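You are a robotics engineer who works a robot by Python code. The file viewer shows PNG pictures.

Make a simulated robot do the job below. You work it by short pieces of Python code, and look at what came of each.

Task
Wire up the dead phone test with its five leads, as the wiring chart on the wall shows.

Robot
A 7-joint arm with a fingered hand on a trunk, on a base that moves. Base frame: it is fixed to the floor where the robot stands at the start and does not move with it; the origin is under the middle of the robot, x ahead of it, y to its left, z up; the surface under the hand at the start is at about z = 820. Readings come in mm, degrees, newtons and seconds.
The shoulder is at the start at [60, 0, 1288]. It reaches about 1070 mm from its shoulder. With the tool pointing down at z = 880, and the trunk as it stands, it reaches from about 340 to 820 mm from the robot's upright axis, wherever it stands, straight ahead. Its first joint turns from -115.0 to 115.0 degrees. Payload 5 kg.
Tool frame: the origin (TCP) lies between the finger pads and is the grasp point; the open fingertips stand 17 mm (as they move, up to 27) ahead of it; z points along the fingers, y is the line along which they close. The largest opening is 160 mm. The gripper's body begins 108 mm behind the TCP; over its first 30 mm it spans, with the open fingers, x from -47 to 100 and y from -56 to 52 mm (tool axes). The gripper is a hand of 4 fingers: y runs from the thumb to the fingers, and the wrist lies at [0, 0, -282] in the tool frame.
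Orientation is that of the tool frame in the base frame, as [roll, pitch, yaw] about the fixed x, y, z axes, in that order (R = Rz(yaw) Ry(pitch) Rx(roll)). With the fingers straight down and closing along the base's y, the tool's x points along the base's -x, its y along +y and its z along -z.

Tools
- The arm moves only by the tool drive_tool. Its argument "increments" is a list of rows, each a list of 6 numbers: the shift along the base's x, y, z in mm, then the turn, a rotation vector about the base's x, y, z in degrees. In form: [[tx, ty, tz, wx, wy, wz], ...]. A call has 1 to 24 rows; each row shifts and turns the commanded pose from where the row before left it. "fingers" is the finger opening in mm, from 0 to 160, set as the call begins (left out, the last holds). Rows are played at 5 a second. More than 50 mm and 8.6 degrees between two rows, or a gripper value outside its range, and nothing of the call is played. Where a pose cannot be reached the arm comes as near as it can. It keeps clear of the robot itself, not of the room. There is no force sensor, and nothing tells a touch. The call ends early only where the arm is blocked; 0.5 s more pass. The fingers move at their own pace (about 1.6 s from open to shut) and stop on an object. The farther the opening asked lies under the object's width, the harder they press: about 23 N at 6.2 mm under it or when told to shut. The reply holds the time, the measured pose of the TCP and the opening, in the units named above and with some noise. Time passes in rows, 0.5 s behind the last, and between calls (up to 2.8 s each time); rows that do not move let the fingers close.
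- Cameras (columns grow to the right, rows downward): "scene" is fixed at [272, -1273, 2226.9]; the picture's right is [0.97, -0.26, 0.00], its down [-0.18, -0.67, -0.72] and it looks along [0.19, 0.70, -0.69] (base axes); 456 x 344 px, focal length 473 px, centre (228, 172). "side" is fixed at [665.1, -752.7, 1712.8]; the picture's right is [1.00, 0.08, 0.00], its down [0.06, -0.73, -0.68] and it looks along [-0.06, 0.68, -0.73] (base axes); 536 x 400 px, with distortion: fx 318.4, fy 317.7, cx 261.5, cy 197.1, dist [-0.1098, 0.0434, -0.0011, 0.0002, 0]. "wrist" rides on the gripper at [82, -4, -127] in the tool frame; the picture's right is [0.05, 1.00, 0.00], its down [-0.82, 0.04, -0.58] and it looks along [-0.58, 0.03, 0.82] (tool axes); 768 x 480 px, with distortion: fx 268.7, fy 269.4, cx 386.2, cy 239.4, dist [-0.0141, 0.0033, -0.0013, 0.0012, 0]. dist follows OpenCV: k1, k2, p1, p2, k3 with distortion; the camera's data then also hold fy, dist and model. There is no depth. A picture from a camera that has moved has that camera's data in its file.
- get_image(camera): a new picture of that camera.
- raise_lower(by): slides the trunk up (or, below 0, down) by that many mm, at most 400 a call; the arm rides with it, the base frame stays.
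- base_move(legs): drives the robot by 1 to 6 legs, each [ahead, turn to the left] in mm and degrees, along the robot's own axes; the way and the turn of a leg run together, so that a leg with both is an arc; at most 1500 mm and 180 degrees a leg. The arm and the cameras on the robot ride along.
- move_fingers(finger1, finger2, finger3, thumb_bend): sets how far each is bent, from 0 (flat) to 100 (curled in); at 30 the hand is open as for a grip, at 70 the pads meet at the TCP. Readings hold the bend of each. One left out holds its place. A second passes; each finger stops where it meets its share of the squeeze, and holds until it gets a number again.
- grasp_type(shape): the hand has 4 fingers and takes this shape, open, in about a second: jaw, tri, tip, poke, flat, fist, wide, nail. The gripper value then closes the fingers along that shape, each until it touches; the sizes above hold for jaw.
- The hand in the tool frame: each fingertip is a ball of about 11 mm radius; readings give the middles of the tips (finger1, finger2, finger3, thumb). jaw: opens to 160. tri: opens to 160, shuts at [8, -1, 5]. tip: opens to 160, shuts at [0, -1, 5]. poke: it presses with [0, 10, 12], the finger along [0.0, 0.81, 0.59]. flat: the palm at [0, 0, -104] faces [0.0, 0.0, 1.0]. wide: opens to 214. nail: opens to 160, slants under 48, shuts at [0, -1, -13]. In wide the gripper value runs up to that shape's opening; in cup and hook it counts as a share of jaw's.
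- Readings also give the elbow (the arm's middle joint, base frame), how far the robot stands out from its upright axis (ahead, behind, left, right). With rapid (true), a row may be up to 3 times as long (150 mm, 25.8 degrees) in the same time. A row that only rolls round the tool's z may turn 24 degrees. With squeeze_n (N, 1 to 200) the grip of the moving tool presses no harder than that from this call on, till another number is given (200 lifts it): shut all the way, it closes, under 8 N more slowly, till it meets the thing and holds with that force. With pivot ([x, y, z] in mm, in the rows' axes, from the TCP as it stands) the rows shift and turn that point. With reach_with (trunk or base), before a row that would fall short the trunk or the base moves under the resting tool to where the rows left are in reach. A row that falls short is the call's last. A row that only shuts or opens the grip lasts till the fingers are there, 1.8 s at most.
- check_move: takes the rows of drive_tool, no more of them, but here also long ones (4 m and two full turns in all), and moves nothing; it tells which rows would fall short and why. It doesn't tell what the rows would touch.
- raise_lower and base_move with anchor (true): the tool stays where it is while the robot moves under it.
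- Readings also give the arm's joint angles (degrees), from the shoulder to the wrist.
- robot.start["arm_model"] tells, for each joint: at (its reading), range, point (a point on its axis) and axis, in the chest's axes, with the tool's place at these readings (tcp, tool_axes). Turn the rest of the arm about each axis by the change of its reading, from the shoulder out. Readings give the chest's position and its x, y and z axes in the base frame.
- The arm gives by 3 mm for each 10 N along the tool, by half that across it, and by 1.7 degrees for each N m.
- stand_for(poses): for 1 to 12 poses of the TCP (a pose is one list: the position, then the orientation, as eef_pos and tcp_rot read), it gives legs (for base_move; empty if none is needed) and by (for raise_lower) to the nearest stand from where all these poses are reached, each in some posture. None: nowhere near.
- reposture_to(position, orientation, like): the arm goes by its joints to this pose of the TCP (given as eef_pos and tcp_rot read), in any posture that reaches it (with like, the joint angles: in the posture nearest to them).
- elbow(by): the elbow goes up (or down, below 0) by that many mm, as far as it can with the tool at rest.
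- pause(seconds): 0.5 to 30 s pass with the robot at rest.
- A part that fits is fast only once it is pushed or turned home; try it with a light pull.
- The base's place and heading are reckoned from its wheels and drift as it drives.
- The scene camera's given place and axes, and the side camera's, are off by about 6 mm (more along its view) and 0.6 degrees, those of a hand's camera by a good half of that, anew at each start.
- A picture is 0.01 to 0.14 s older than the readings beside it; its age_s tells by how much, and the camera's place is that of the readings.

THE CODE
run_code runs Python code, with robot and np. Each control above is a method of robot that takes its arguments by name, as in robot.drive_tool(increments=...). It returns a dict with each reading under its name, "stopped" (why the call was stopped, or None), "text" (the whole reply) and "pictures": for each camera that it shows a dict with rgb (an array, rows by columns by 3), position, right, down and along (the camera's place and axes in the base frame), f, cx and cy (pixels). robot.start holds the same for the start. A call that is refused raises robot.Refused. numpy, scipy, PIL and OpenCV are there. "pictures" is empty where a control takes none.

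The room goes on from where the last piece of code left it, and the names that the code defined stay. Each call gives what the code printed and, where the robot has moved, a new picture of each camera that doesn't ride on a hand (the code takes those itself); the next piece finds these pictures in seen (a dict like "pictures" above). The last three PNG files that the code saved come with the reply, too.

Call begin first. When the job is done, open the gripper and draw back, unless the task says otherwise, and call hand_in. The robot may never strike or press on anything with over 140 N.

Request:
begin()

```text
The code runs in /workdir/runs/start0.
t: 0.0
eef_pos: [401.3, -325.1, 1243.7]
tcp_rot: [-179.9, 0.0, -180.0]
width: 160.1
shape: jaw
bend: [30.0, 30.0, 30.0, 30.0]
fingertips: [[30.0, 89.6, 7.1], [-0.7, 89.8, 7.1], [-30.3, 89.5, 7.5], [-0.4, -92.3, 3.9]]
joint angles: [83.8, 12.5, 45.4, 107.0, -31.2, 76.1, -146.2]
elbow: [99.4, -106.1, 1662.3]
trunk travel left (down, up): [-897.0, 93.0]
robot x, y, heading: [-1.2, 4.2, 0.0]
stands out: [468.0, 302.0, 345.0, 433.0]
chest position: [1.0, 0.0, 1288.0]
chest axes: [[1.0, 0.0, 0.0], [0.0, 1.0, 0.0], [0.0, 0.0, 1.0]]
at 0 s; pictures: scene, side
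```

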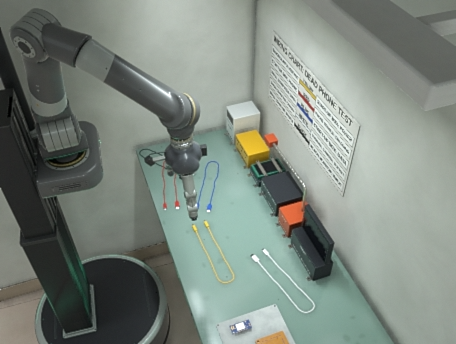

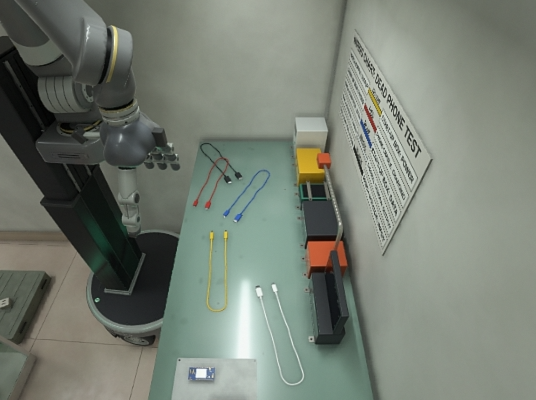

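```python
from PIL import Image
import cv2, json
print({k:v for k,v in robot.start.items() if k not in('pictures','text')})
r=robot.get_image(camera='wrist')
print(r.keys())
p=r['pictures']['wrist']
print({k:v for k,v in p.items() if k!='rgb'})
Image.fromarray(p['rgb']).save('w.png')
for c in ['scene','side']:
    p=robot.start['pictures'][c]
    print({k:v for k,v in p.items() if k!='rgb'})
    Image.fromarray(p['rgb']).resize((p['rgb'].shape[1]*3,p['rgb'].shape[0]*3),Image.LANCZOS).save(c+'.png')
```

```text
{'stopped': None, 't': 0.0, 'eef_pos': [401.3, -325.1, 1243.7], 'tcp_rot': [-179.9, 0.0, -180.0], 'width': 160.1, 'shape': 'jaw', 'bend': [30.0, 30.0, 30.0, 30.0], 'fingertips': [[30.0, 89.6, 7.1], [-0.7, 89.8, 7.1], [-30.3, 89.5, 7.5], [-0.4, -92.3, 3.9]], 'joint angles': [83.8, 12.5, 45.4, 107.0, -31.2, 76.1, -146.2], 'elbow': [99.4, -106.1, 1662.3], 'trunk travel left (down, up)': [-897.0, 93.0], 'robot x, y, heading': [-1.2, 4.2, 0.0], 'stands out': [468.0, 302.0, 345.0, 433.0], 'chest position': [1.0, 0.0, 1288.0], 'chest axes': [[1.0, 0.0, 0.0], [0.0, 1.0, 0.0], [0.0, 0.0, 1.0]], 'arm_model': {'at': [83.8, 12.5, 45.39, 106.96, -31.23, 76.1, -146.17], 'range': [[-112.0, 112.0], [-18.0, 155.0], [-147.0, 147.0], [2.0, 147.0], [-164.0, 164.0], [-164.0, 164.0], [-172.0, 172.0]], 'point': [[60.0, 0.0, -99.9], [60.0, 0.0, 0.1], [62.7, -24.9, 113.4], [99.9, -107.1, 371.8], [203.0, -187.1, 352.8], [401.1, -324.9, 237.8], [401.1, -325.0, 167.8]], 'axis': [[0.0, 0.0, -1.0], [0.9942, 0.108, 0.0], [0.0234, -0.2152, 0.9763], [0.6231, 0.7668, 0.1541], [0.741, -0.5157, -0.4301], [0.7196, 0.4814, -0.5004], [-0.0001, -0.0005, -1.0]], 'slides': [False, False, False, False, False, False, False], 'tcp': [401.1, -325.1, -43.9], 'tool_axes': [[-1.0, 0.0006, 0.0001], [0.0006, 1.0,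 -0.0005], [-0.0001, -0.0005, -1.0]]}}
dict_keys(['stopped', 'text', 'taken', 'pictures'])
{'position': array([ 317.2, -331.5, 1371.6]), 'right': array([-5.080e-02,  9.987e-01, -1.000e-04]), 'down': array([0.8155, 0.0415, 0.5774]), 'along': array([ 0.5766,  0.0293, -0.8166]), 'f': 268.7, 'cx': 386.2, 'cy': 239.4, 'fy': 269.4, 'dist': array([-0.0141,  0.0033, -0.0013,  0.0012,  0.    ]), 'model': 'radial', 'age_s': 0.036}
{'position': array([  272. , -1273. ,  2226.9]), 'right': array([ 0.9658, -0.2591,  0.    ]), 'down': array([-0.1785, -0.6653, -0.7249]), 'along': array([ 0.1878,  0.7001, -0.6889]), 'f': 472.6, 'cx': 228.0, 'cy': 172.0, 'age_s': 0.104}
{'position': array([ 665.1, -752.7, 1712.8]), 'right': array([0.9965, 0.0841, 0.    ]), 'down': array([ 0.0617, -0.7308, -0.6798]), 'along': array([-0.0572,  0.6774, -0.7334]), 'f': 318.4, 'cx': 261.5, 'cy': 197.1, 'fy': 317.7, 'dist': array([-0.1098,  0.0434, -0.0011,  0.0002,  0.    ]), 'model': 'radial', 'age_s': 0.109}
at 0 s; pictures: w.png, scene.png, side.png
```

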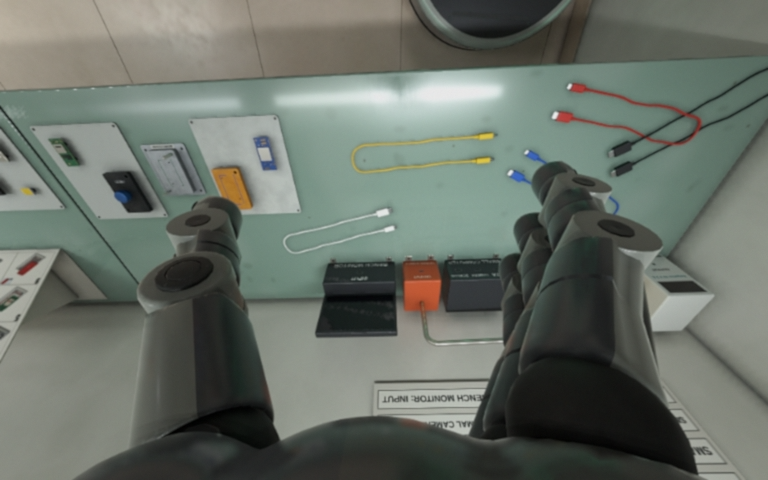

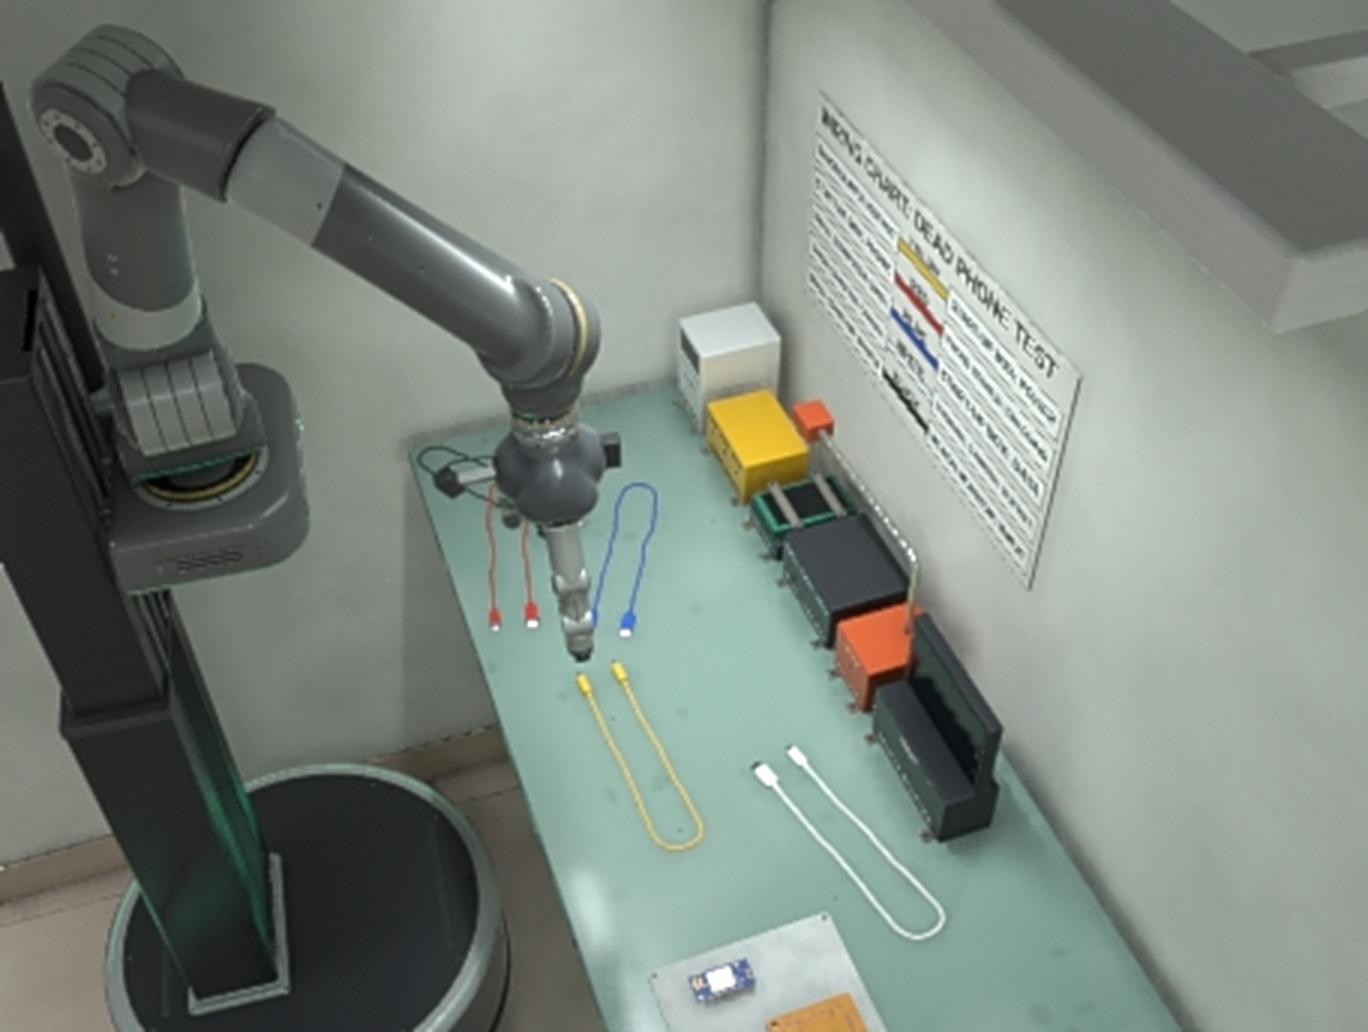

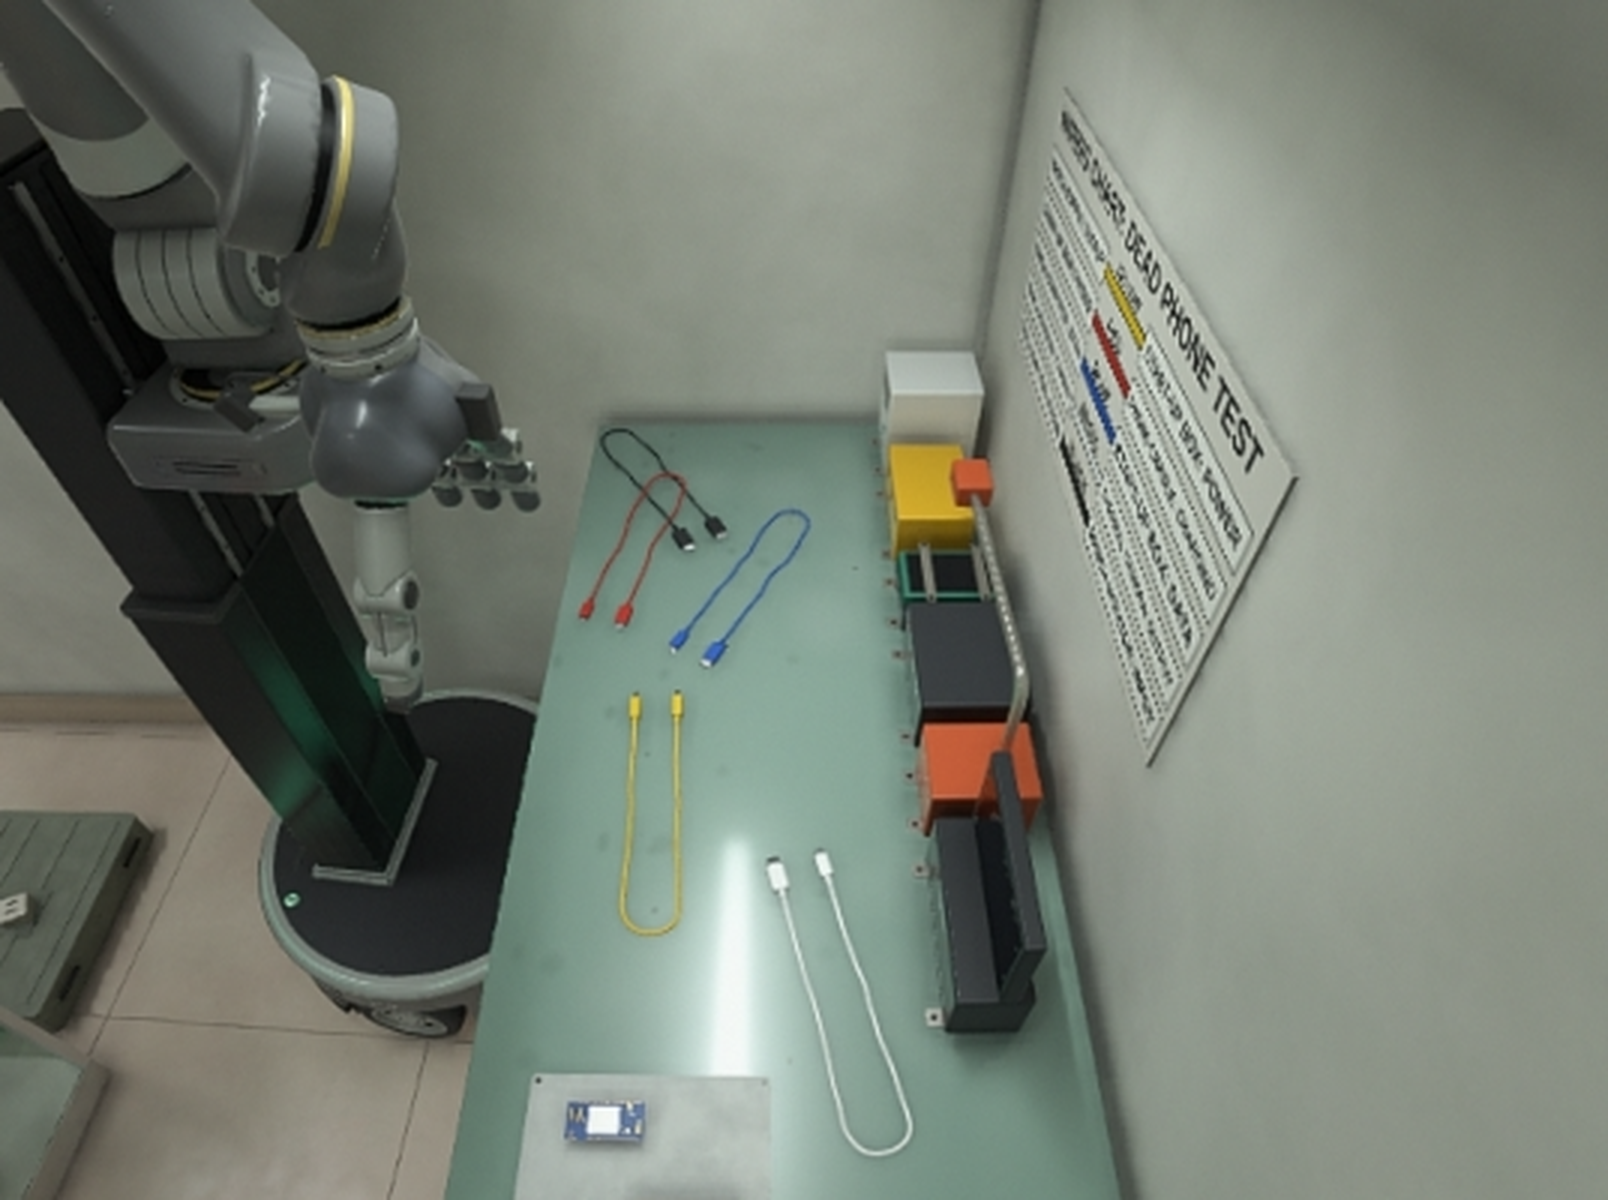

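```python
from scipy.spatial.transform import Rotation as Rot
import pickle
def K(p): return np.array([[p['f'],0,p['cx']],[0,p.get('fy',p['f']),p['cy']],[0,0,1.]])
def Dd(p): return np.array(p.get('dist',np.zeros(5)),float)
def Rc(p):
    M=np.array([p['right'],p['down'],p['along']],float).T
    u,s,vt=np.linalg.svd(M); return u@vt
def ray(p,uv):
    n=cv2.undistortPoints(np.array([[uv]],float),K(p),Dd(p))[0,0]
    d=Rc(p)@np.array([n[0],n[1],1.]); return np.array(p['position'],float),d/np.linalg.norm(d)
def onz(p,uv,z=820):
    o,d=ray(p,uv); return o+d*(z-o[2])/d[2]
def onx(p,uv,x):
    o,d=ray(p,uv); return o+d*(x-o[0])/d[0]
def proj(p,P):
    P=np.atleast_2d(np.array(P,float))
    q=(P-np.array(p['position']))@Rc(p)
    uv,_=cv2.projectPoints(q,np.zeros(3),np.zeros(3),K(p),Dd(p)); return uv[:,0].squeeze()
def tri(lst):
    A=np.zeros((3,3));b=np.zeros(3)
    for p,uv in lst:
        o,d=ray(p,uv);M=np.eye(3)-np.outer(d,d);A+=M;b+=M@o
    X=np.linalg.solve(A,b)
    return X,[np.round(proj(p,X)-np.array(uv),1) for p,uv in lst]
np.set_printoptions(precision=2,suppress=True,linewidth=150)
S=robot.start['pictures']['side'];SC=robot.start['pictures']['scene'];W0=r['pictures']['wrist']
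for n,uv in dict(y1=(635,706),y2=(677,703),w1=(778,874),w2=(824,863),b1=(680,638),b2=(714,654),r1=(586,608),r2=(624,614),k1=(683,538),k2=(715,526),corner=(602,421),backcorner=(870,421),mon=(946,1030),monfoot=(934,1017),orange=(915,825),f=(898,655),f2=(888,582),f3=(880,495),back=(1115,1190),front=(450,1190)).items():
    print(n,onz(S,np.array(uv)/3-1/3,824))
for n,uv in dict(y1=(486,136),y2=(482,160),w1=(382,213),w2=(390,229),r1=(576,87),r2=(562,117)).items():
    print(n,onz(W0,uv,824))
print('chart',tri([(S,(1066/3,90/3)),(SC,(821/3,93/3))]),tri([(S,(1297/3,478/3)),(SC,(1081/3,376/3))]),tri([(S,(1150/3,765/3)),(SC,(1030/3,587/3))]))
```

```text
y1 [ 438.76 -123.96  824.  ]
y2 [ 486.22 -115.45  824.  ]
w1 [ 620.79 -317.58  824.  ]
w2 [ 666.1  -301.61  824.  ]
b1 [474.28 -18.31 824.  ]
b2 [518.92 -39.67 824.  ]
r1 [348.44  20.23 824.  ]
r2 [398.31  14.41 824.  ]
k1 [450.39 155.83 824.  ]
k2 [490.08 182.72 824.  ]
corner [284.8  402.52 824.  ]
backcorner [694.46 435.78 824.  ]
mon [ 786.31 -459.98  824.  ]
monfoot [ 775.54 -448.9   824.  ]
orange [ 758.14 -250.75  824.  ]
f [738.75 -22.76 824.  ]
f2 [725.33  97.27 824.  ]
f3 [712.33 265.41 824.  ]
back [ 924.53 -583.43  824.  ]
front [ 375.74 -630.05  824.  ]
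y1 [ 446.11 -128.66  824.  ]
y2 [ 493.7  -124.34  824.  ]
w1 [ 629.23 -325.49  824.  ]
w2 [ 672.6  -304.22  824.  ]
r1 [354.14  10.36 824.  ]
r2 [404.22   6.4  824.  ]
chart (array([ 875.77,  314.21, 1364.49]), [array([ 1.5, -1.1]), array([-1.,  1.])]) (array([ 952.85, -276.81, 1336.04]), [array([ 2.3, -1.4]), array([-1.1,  1.2])]) (array([ 891.8 , -371.87, 1143.47]), [array([-0.2, -0.3]), array([0.2, 0.1])])
at 0 s; pictures: none, as the robot has not moved
```

```python
last=dict(robot.start)
def R_of(rpy): return Rot.from_euler('xyz',rpy,degrees=True).as_matrix()
def rpy_of(R): return Rot.from_matrix(R).as_euler('xyz',degrees=True)
def upd(r):
    global last
    if 'eef_pos' in r: last=r
    if r.get('stopped'): print('STOPPED:',r['stopped'])
    return r
def cur(): return np.array(last['eef_pos'],float),R_of(last['tcp_rot'])
def st():
    print('t',last['t'],'pos',last['eef_pos'],'rot',last['tcp_rot'],'w',last['width'],'J',last['joint angles'],'elb',last['elbow'],'chest',last['chest position'])
def rows_to(P0,R0,P,R,step=40,astep=7):
    d=np.array(P,float)-P0; w=Rot.from_matrix(R@R0.T).as_rotvec(degrees=True)
    n=max(1,int(np.ceil(max(np.linalg.norm(d)/step,np.linalg.norm(w)/astep))))
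    return [list(map(float,np.r_[d/n,w/n]))]*n
def play(rows,**kw):
    r=None
    for i in range(0,len(rows),24):
        r=upd(robot.drive_tool(increments=rows[i:i+24],**kw))
        if r.get('stopped'): break
    return r
def go(P,R=None,step=40,astep=7,**kw):
    P0,R0=cur()
    if R is None: R=R0
    r=play(rows_to(P0,R0,P,R,step,astep),**kw)
    P1,R1=cur()
    e=P1-np.array(P); ea=Rot.from_matrix(R1@R.T).as_rotvec(degrees=True)
    if np.linalg.norm(e)>3 or np.linalg.norm(ea)>1.5: print('go err',e,ea)
    return r
def Rz(a): return Rot.from_euler('z',a,degrees=True).as_matrix()
def Ry(a): return Rot.from_euler('y',a,degrees=True).as_matrix()
def Rx(a): return Rot.from_euler('x',a,degrees=True).as_matrix()
RD=np.diag([-1.,1,-1])
def RT(yaw=0,tilt=0): return Rz(yaw)@Ry(-tilt)@RD   # tilt: fingers swing forward
PICS={}
def snap(name=None,cam='wrist'):
    r=robot.get_image(camera=cam); p=r['pictures'][cam]
    p['tcp']=cur(); p['rd']={k:v for k,v in last.items() if k not in('pictures','text')}
    if name: PICS[name]=p
    return p
def show(p,fn,box=None,s=2,flip=False,gamma=1.0):
    im=p['rgb'] if isinstance(p,dict) else p
    if box is not None: im=im[box[1]:box[3],box[0]:box[2]]
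    if gamma!=1: im=(255*(im/255.)**gamma).astype(np.uint8)
    if flip: im=im[::-1,::-1]
    im=cv2.resize(im,None,fx=s,fy=s,interpolation=cv2.INTER_CUBIC)
    Image.fromarray(im).save(fn)
print(RT(0,55)[:,2])
print(robot.check_move(increments=rows_to(*cur(),[620,-50,1260],RT(5,55)))['text'])
r=go([620,-50,1260],RT(5,55)); print(r['text'])
p=snap('chart1'); show(p,'w.png',flip=True)
```

```text
[ 0.82  0.   -0.57]
every row is in reach
fingertips at the last pose, as now bent (base frame): [[600.0, 39.0, 1232.0], [618.0, 40.0, 1257.0], [635.0, 42.0, 1281.0], [631.0, -141.0, 1258.0]]
go err [-1.   3.6  1.5] [0.28 0.12 0.01]
t: 5.2
eef_pos: [619.0, -46.4, 1261.5]
tcp_rot: [179.5, 54.9, -175.4]
width: 160.1
shape: jaw
bend: [30.0, 30.0, 30.0, 30.0]
fingertips: [[30.9, 90.1, 6.2], [0.0, 90.4, 5.8], [-29.3, 90.0, 5.8], [-0.4, -92.3, 3.9]]
joint angles: [85.3, 73.5, 107.9, 136.4, -131.1, 66.9, -44.7]
elbow: [128.5, -363.8, 1407.8]
joints allow a turn about the tool's z of: [250.0, -220.0]
trunk travel left (down, up): [-897.0, 93.0]
robot x, y, heading: [-1.2, 4.2, 0.0]
stands out: [651.0, 302.0, 345.0, 446.0]
chest position: [0.0, 0.1, 1285.6]
chest axes: [[1.0, -0.0001, 0.0001], [0.0001, 1.0, 0.0001], [-0.0001, -0.0001, 1.0]]
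at 5 s; pictures: scene, side, w.png
```

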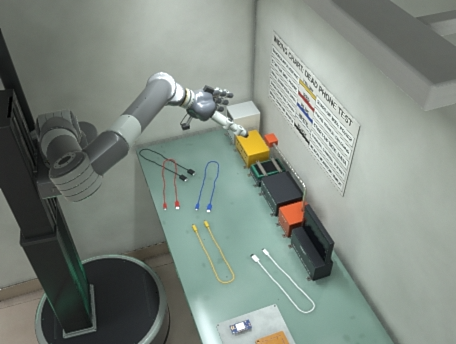

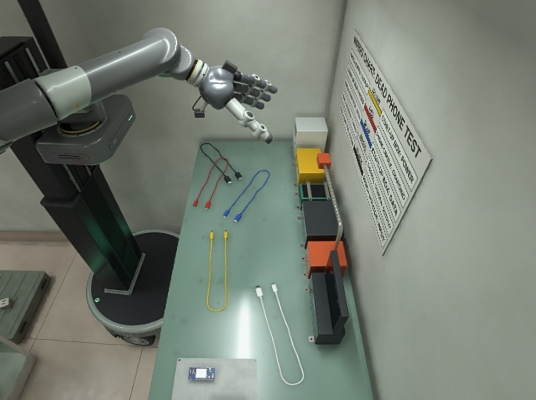

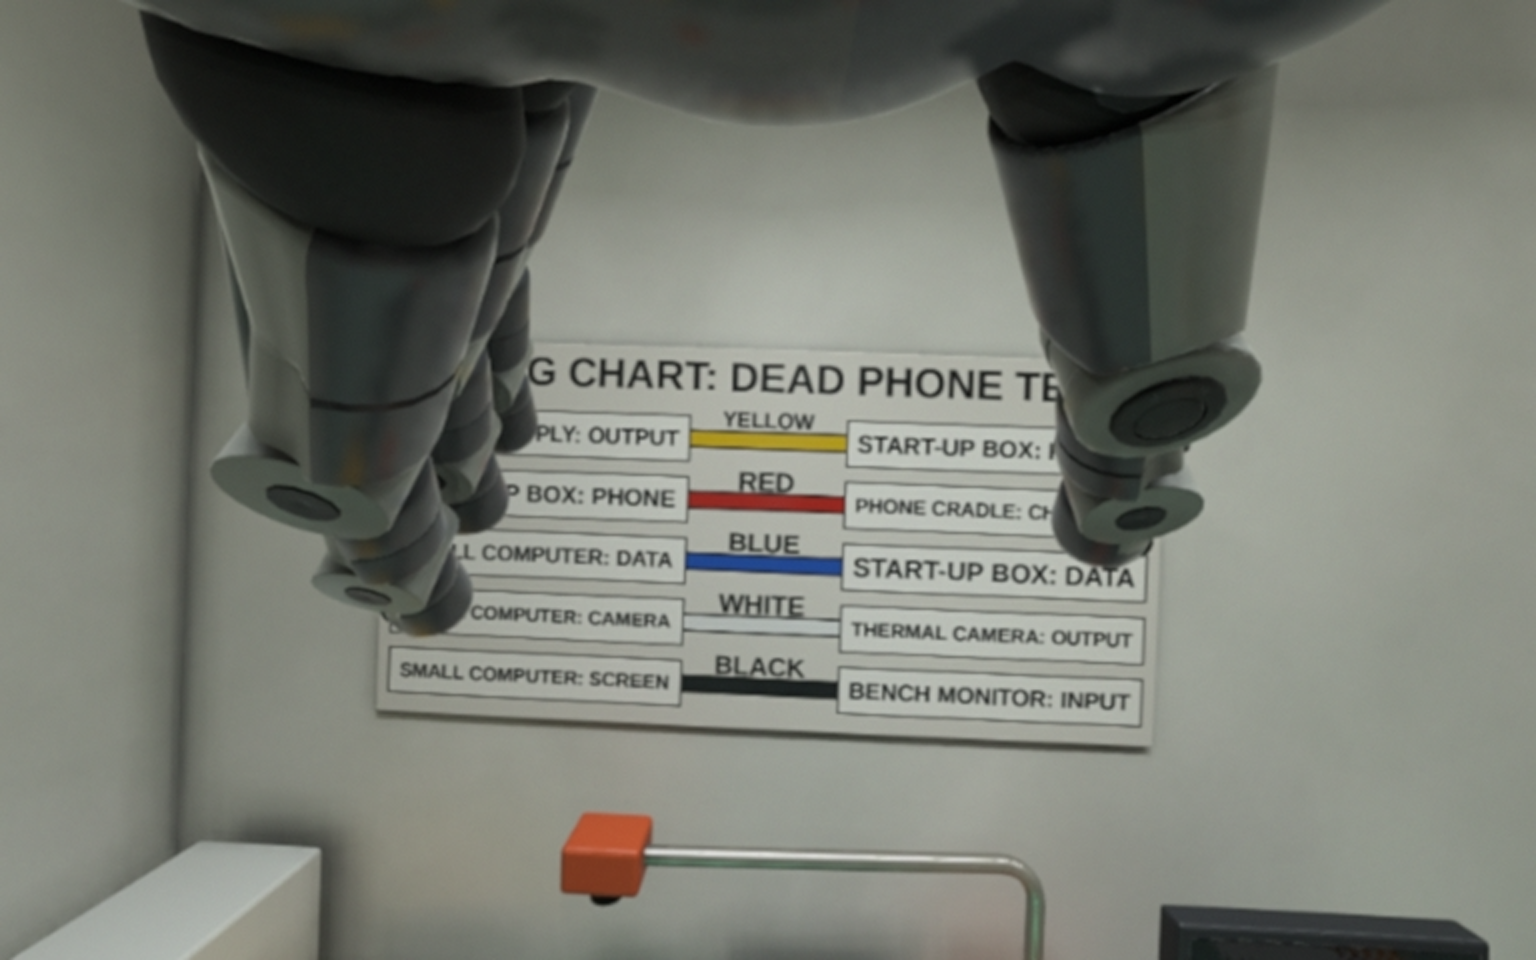

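```python
r=go([620,-50,1400],RT(5,75)); st()
p=snap('chart2'); show(p,'w.png',flip=True)
```

```text
go err [ 0.3 -3.  -0.5] [-0.17 -0.12 -0.18]
t 6.4 pos [620.3, -53.0, 1399.5] rot [-179.3, 75.1, -174.5] w 160.1 J [89.7, 76.7, 118.8, 138.3, -141.5, 63.3, -39.1] elb [96.8, -372.3, 1395.7] chest [-0.6, 0.2, 1290.0]
at 6 s; pictures: scene, side, w.png
```

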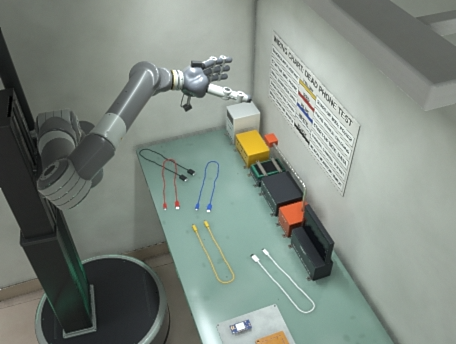

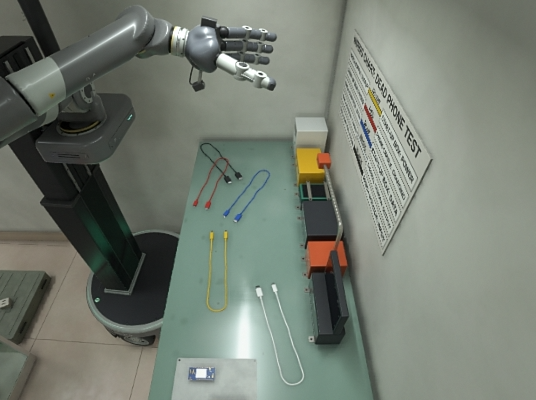

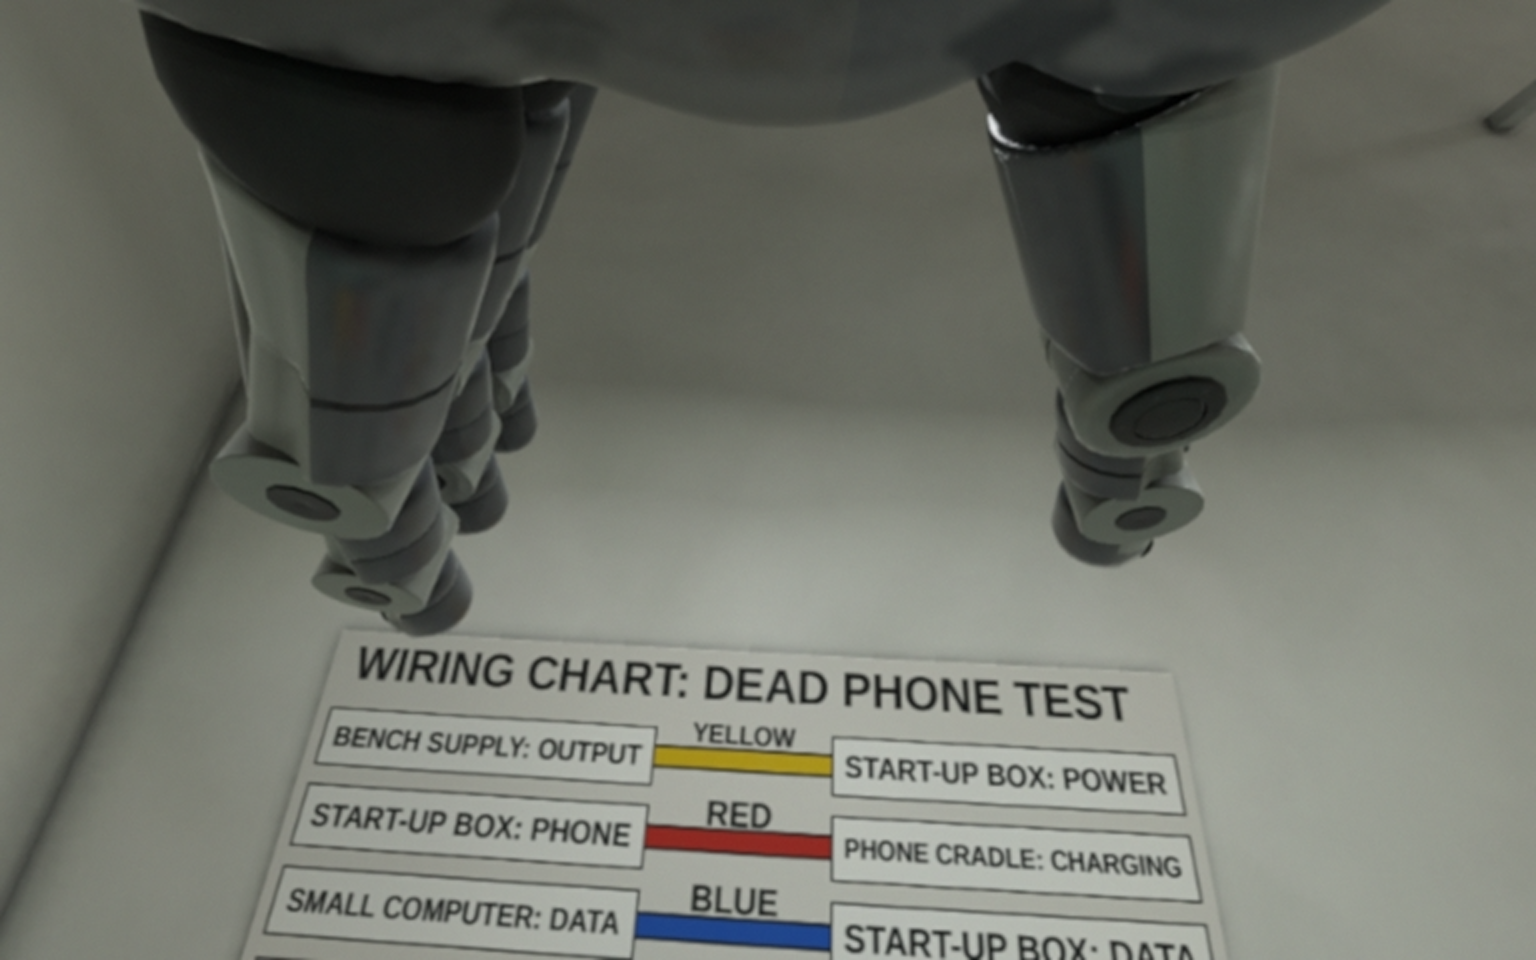

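```python
def settle(t=0.5):
    return upd(robot.pause(seconds=t))
settle(); st()
go([600,-50,1150],RT(5,45)); settle(); st()
go([600,-50,950],RT(5,35)); settle(); st()
p=snap('dev1'); show(p,'w.png',flip=True)
```

```text
t 6.9 pos [621.2, -53.9, 1398.5] rot [-179.2, 75.2, -174.3] w 160.1 J [89.6, 76.8, 118.6, 138.5, -142.0, 63.3, -38.9] elb [96.9, -372.5, 1396.0] chest [-0.5, 0.1, 1290.1]
t 9.2 pos [598.9, -48.7, 1149.6] rot [-179.8, 45.0, -174.7] w 160.1 J [83.1, 74.9, 95.9, 138.3, -134.0, 67.2, -43.9] elb [143.3, -365.3, 1389.4] chest [-0.7, -0.6, 1286.0]
t 11.1 pos [601.2, -50.3, 951.7] rot [179.6, 35.1, -175.4] w 160.1 J [73.7, 85.6, 72.0, 130.6, -149.8, 64.7, -39.7] elb [204.5, -362.2, 1298.9] chest [-0.2, -0.8, 1281.2]
at 11 s; pictures: scene, side, w.png
```

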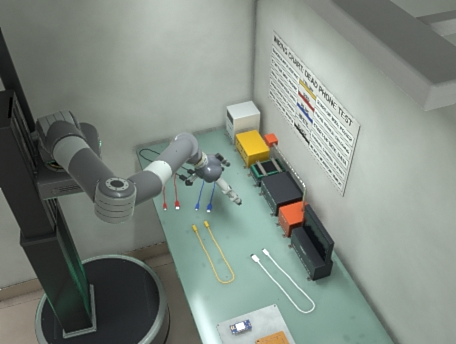

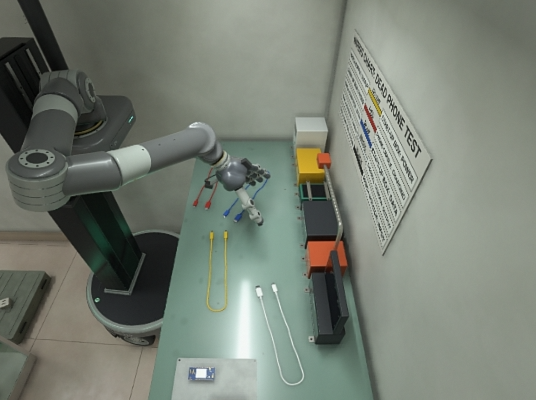

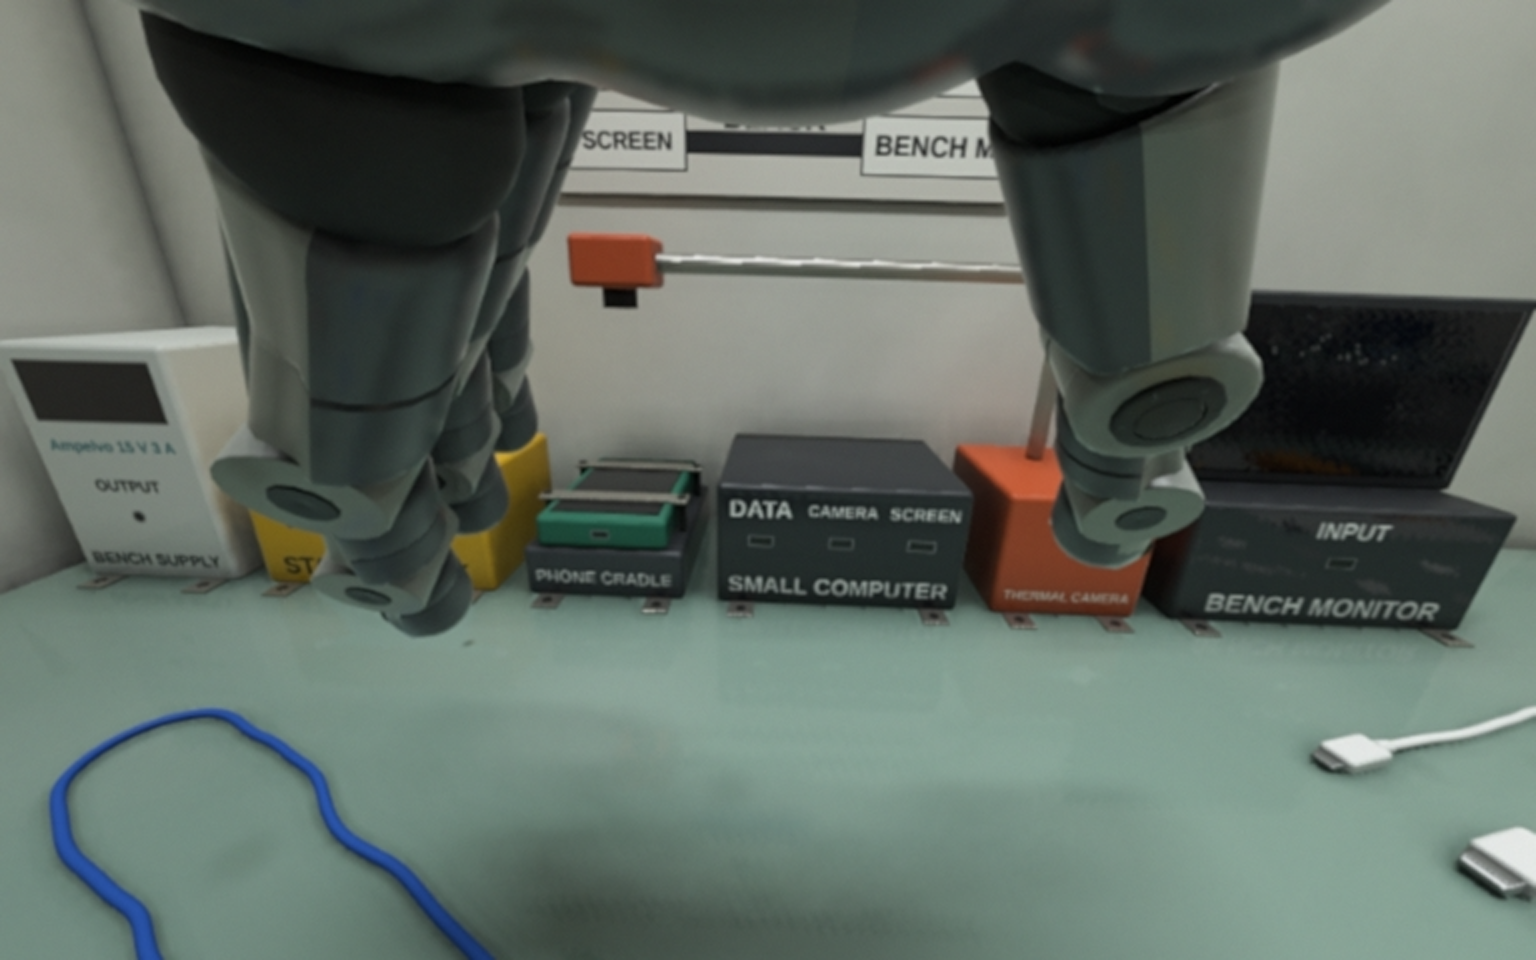

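```python
TY=5.0
def T2B(u,v,z): # table frame (u toward wall, v left) -> base
    return Rz(TY)@np.array([u,v,z],float)
def B2T(P): return Rz(-TY)@np.array(P,float)
print(onz(PICS['dev1'],(768-718/2,480-598/2)),onz(PICS['dev1'],(768-955/2,480-605/2)),onz(PICS['dev1'],(768-1460/2,480-625/2)),onz(PICS['dev1'],(768-92/2,480-572/2)))
go(T2B(630,130,920),RT(5,35)); settle(); st()
p=snap('dev2'); show(p,'w.png',flip=True)
go(T2B(630,230,920),RT(5,35)); settle(); st()
p=snap('dev3'); show(p,'w2.png',flip=True)
```

```text
[758.51  -5.21 820.  ] [ 775.34 -157.88  820.  ] [ 804.83 -480.99  820.  ] [720.53 416.21 820.  ]
t 13.2 pos [614.3, 184.7, 918.6] rot [-180.0, 35.0, -175.1] w 160.1 J [32.8, 81.2, 64.7, 121.7, -156.5, 77.1, -11.1] elb [400.1, -176.7, 1329.2] chest [0.7, 0.8, 1283.7]
go err [ 3.04  0.47 -0.1 ] [-0.24 -0.12  0.13]
t 14.7 pos [610.4, 284.4, 919.8] rot [-179.7, 35.0, -174.6] w 160.1 J [16.3, 78.8, 62.8, 113.7, -151.2, 78.4, -4.8] elb [437.2, -74.9, 1343.7] chest [0.5, 0.3, 1286.2]
at 15 s; pictures: scene, side, w.png, w2.png
```

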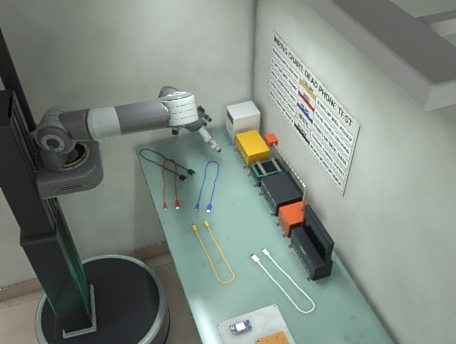

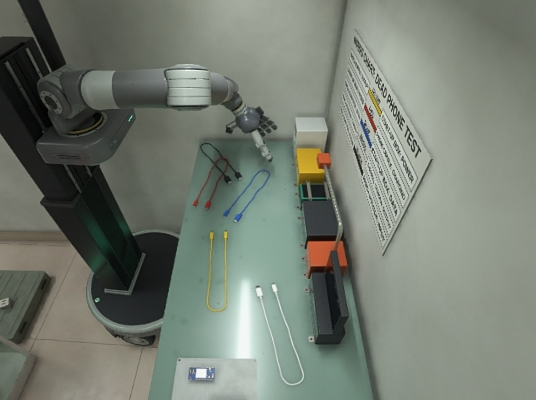

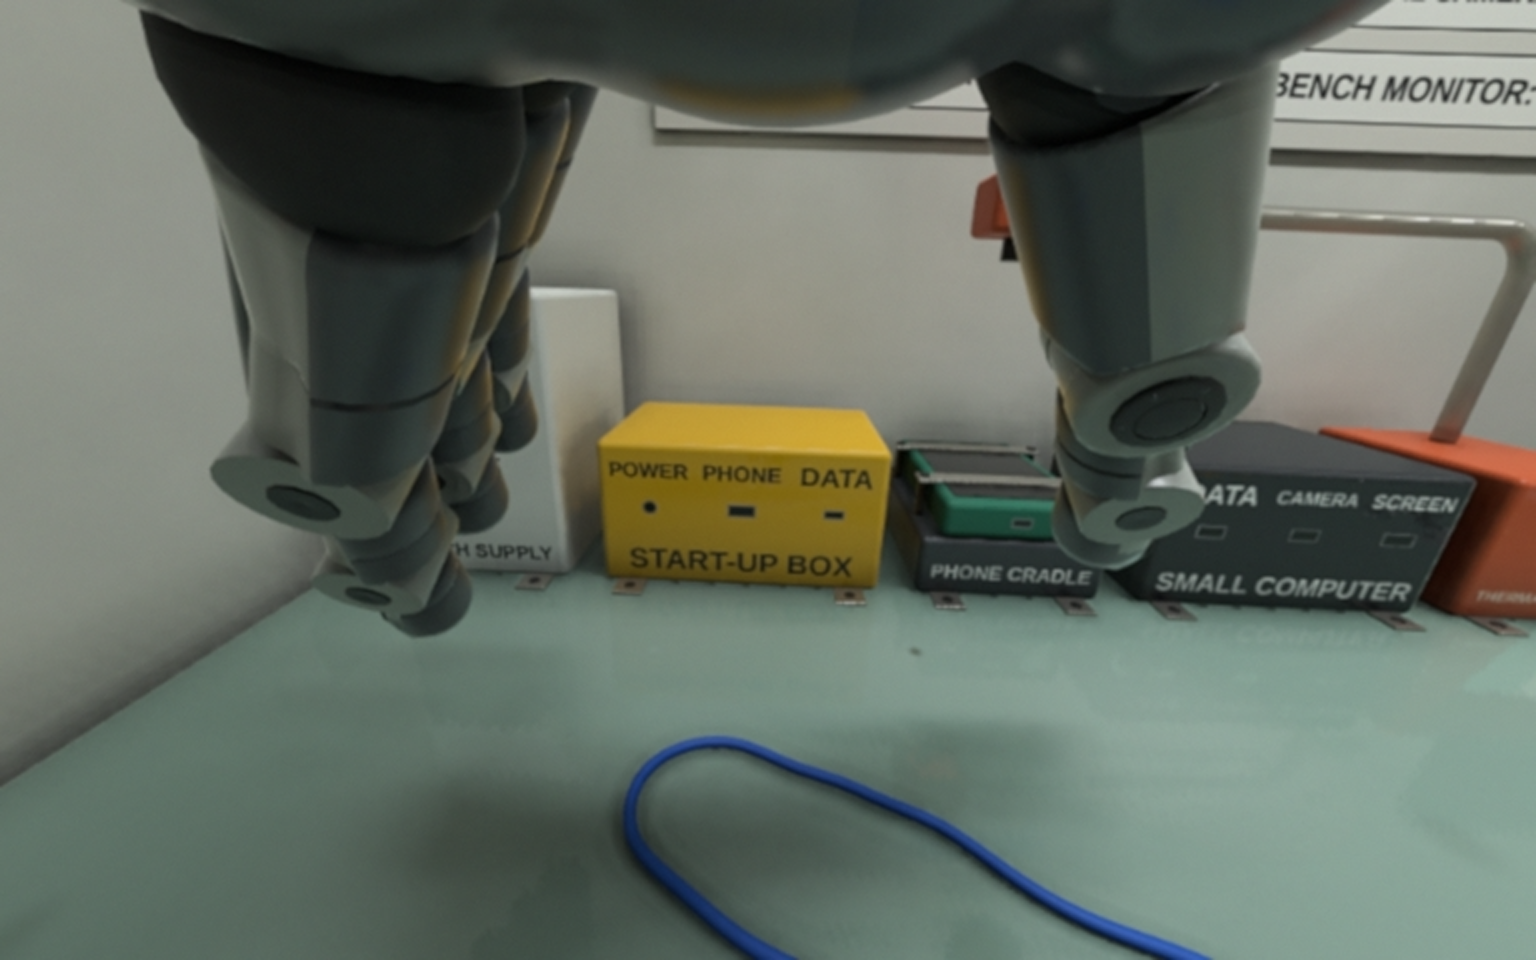

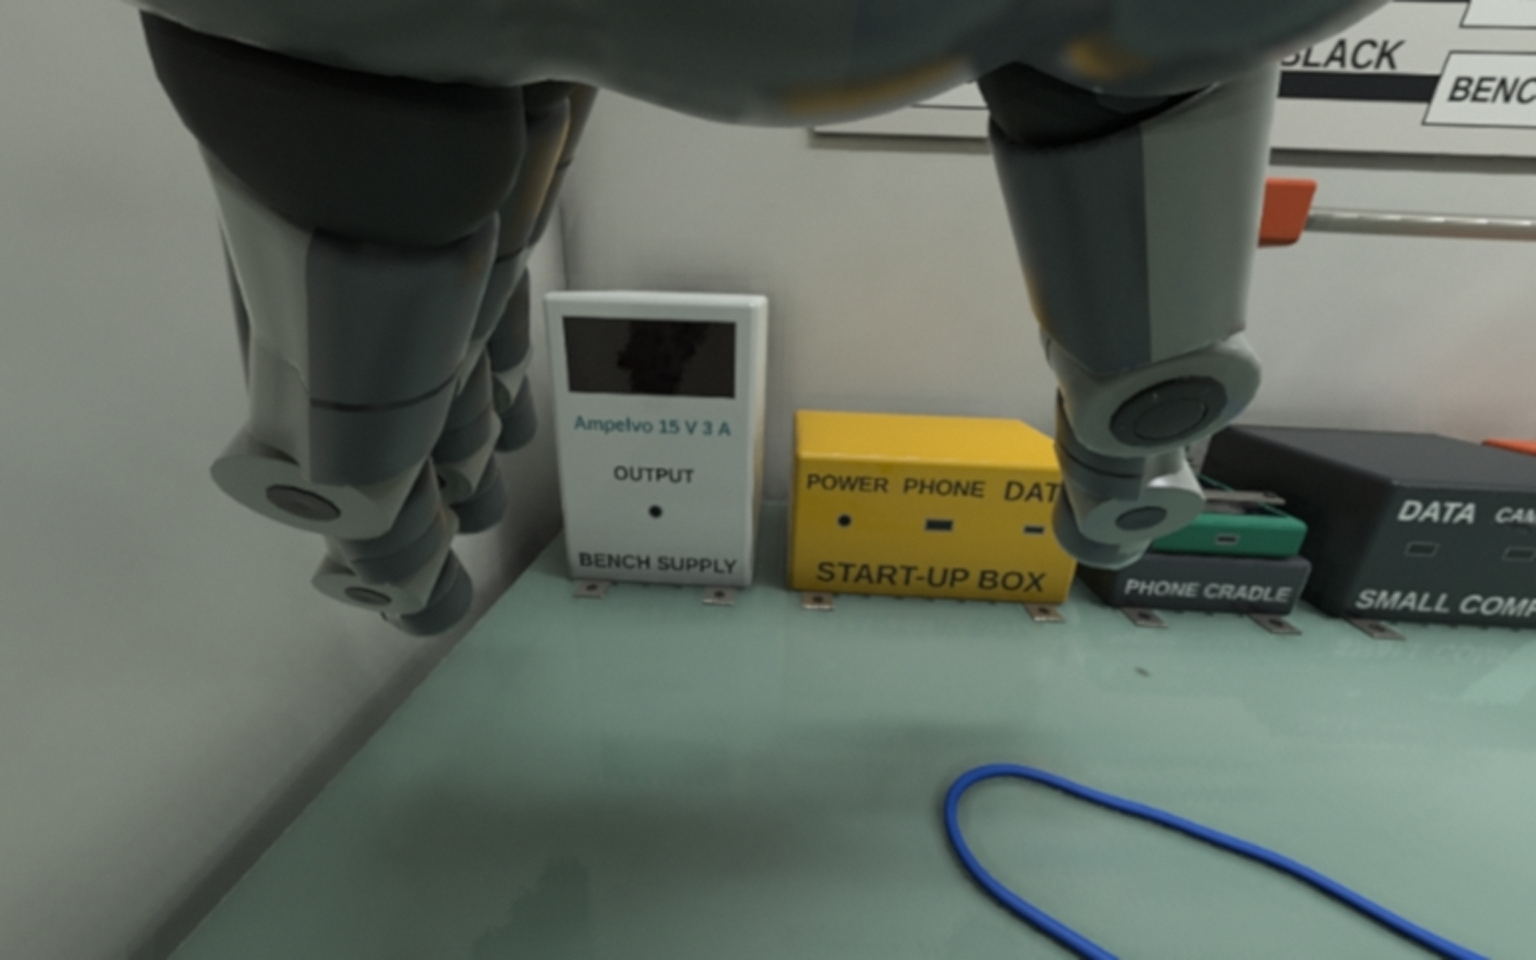

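```python
go(T2B(630,20,920),RT(5,35)); settle(); st()
p=snap('dev4')
go(T2B(630,-150,920),RT(5,35)); settle(); st()
p=snap('dev5'); show(p,'w.png',flip=True)
go(T2B(630,-300,920),RT(5,35)); settle(); st()
p=snap('dev6'); show(p,'w2.png',flip=True)
go(T2B(630,-430,920),RT(5,35)); settle(); st()
p=snap('dev7'); show(p,'w3.png',flip=True)
```

```text
go err [-3.26 -1.83  0.9 ] [ 0.06  0.31 -0.04]
t 16.8 pos [622.5, 72.7, 920.7] rot [-179.9, 34.7, -175.2] w 160.1 J [45.7, 73.5, 59.2, 125.3, -153.2, 60.9, -8.8] elb [346.4, -244.7, 1375.2] chest [-1.3, 2.1, 1286.5]
t 18.7 pos [642.9, -94.1, 920.7] rot [179.6, 35.3, -175.1] w 160.1 J [63.8, 69.4, 55.7, 120.8, -145.1, 38.5, -18.3] elb [251.6, -313.1, 1396.5] chest [0.5, 0.7, 1282.0]
t 20.3 pos [653.8, -242.8, 918.9] rot [-179.7, 35.0, -174.9] w 160.1 J [66.5, 62.3, 43.9, 108.6, -124.1, 13.2, -29.4] elb [224.1, -318.8, 1436.2] chest [0.5, 0.6, 1282.0]
t 22.1 pos [664.7, -375.6, 921.8] rot [179.8, 34.8, -174.9] w 160.1 J [48.8, 57.2, 10.3, 90.5, -111.8, -22.8, -11.6] elb [294.8, -256.1, 1456.2] chest [0.6, 0.7, 1282.0]
at 22 s; pictures: scene, side, w.png, w2.png, w3.png
```

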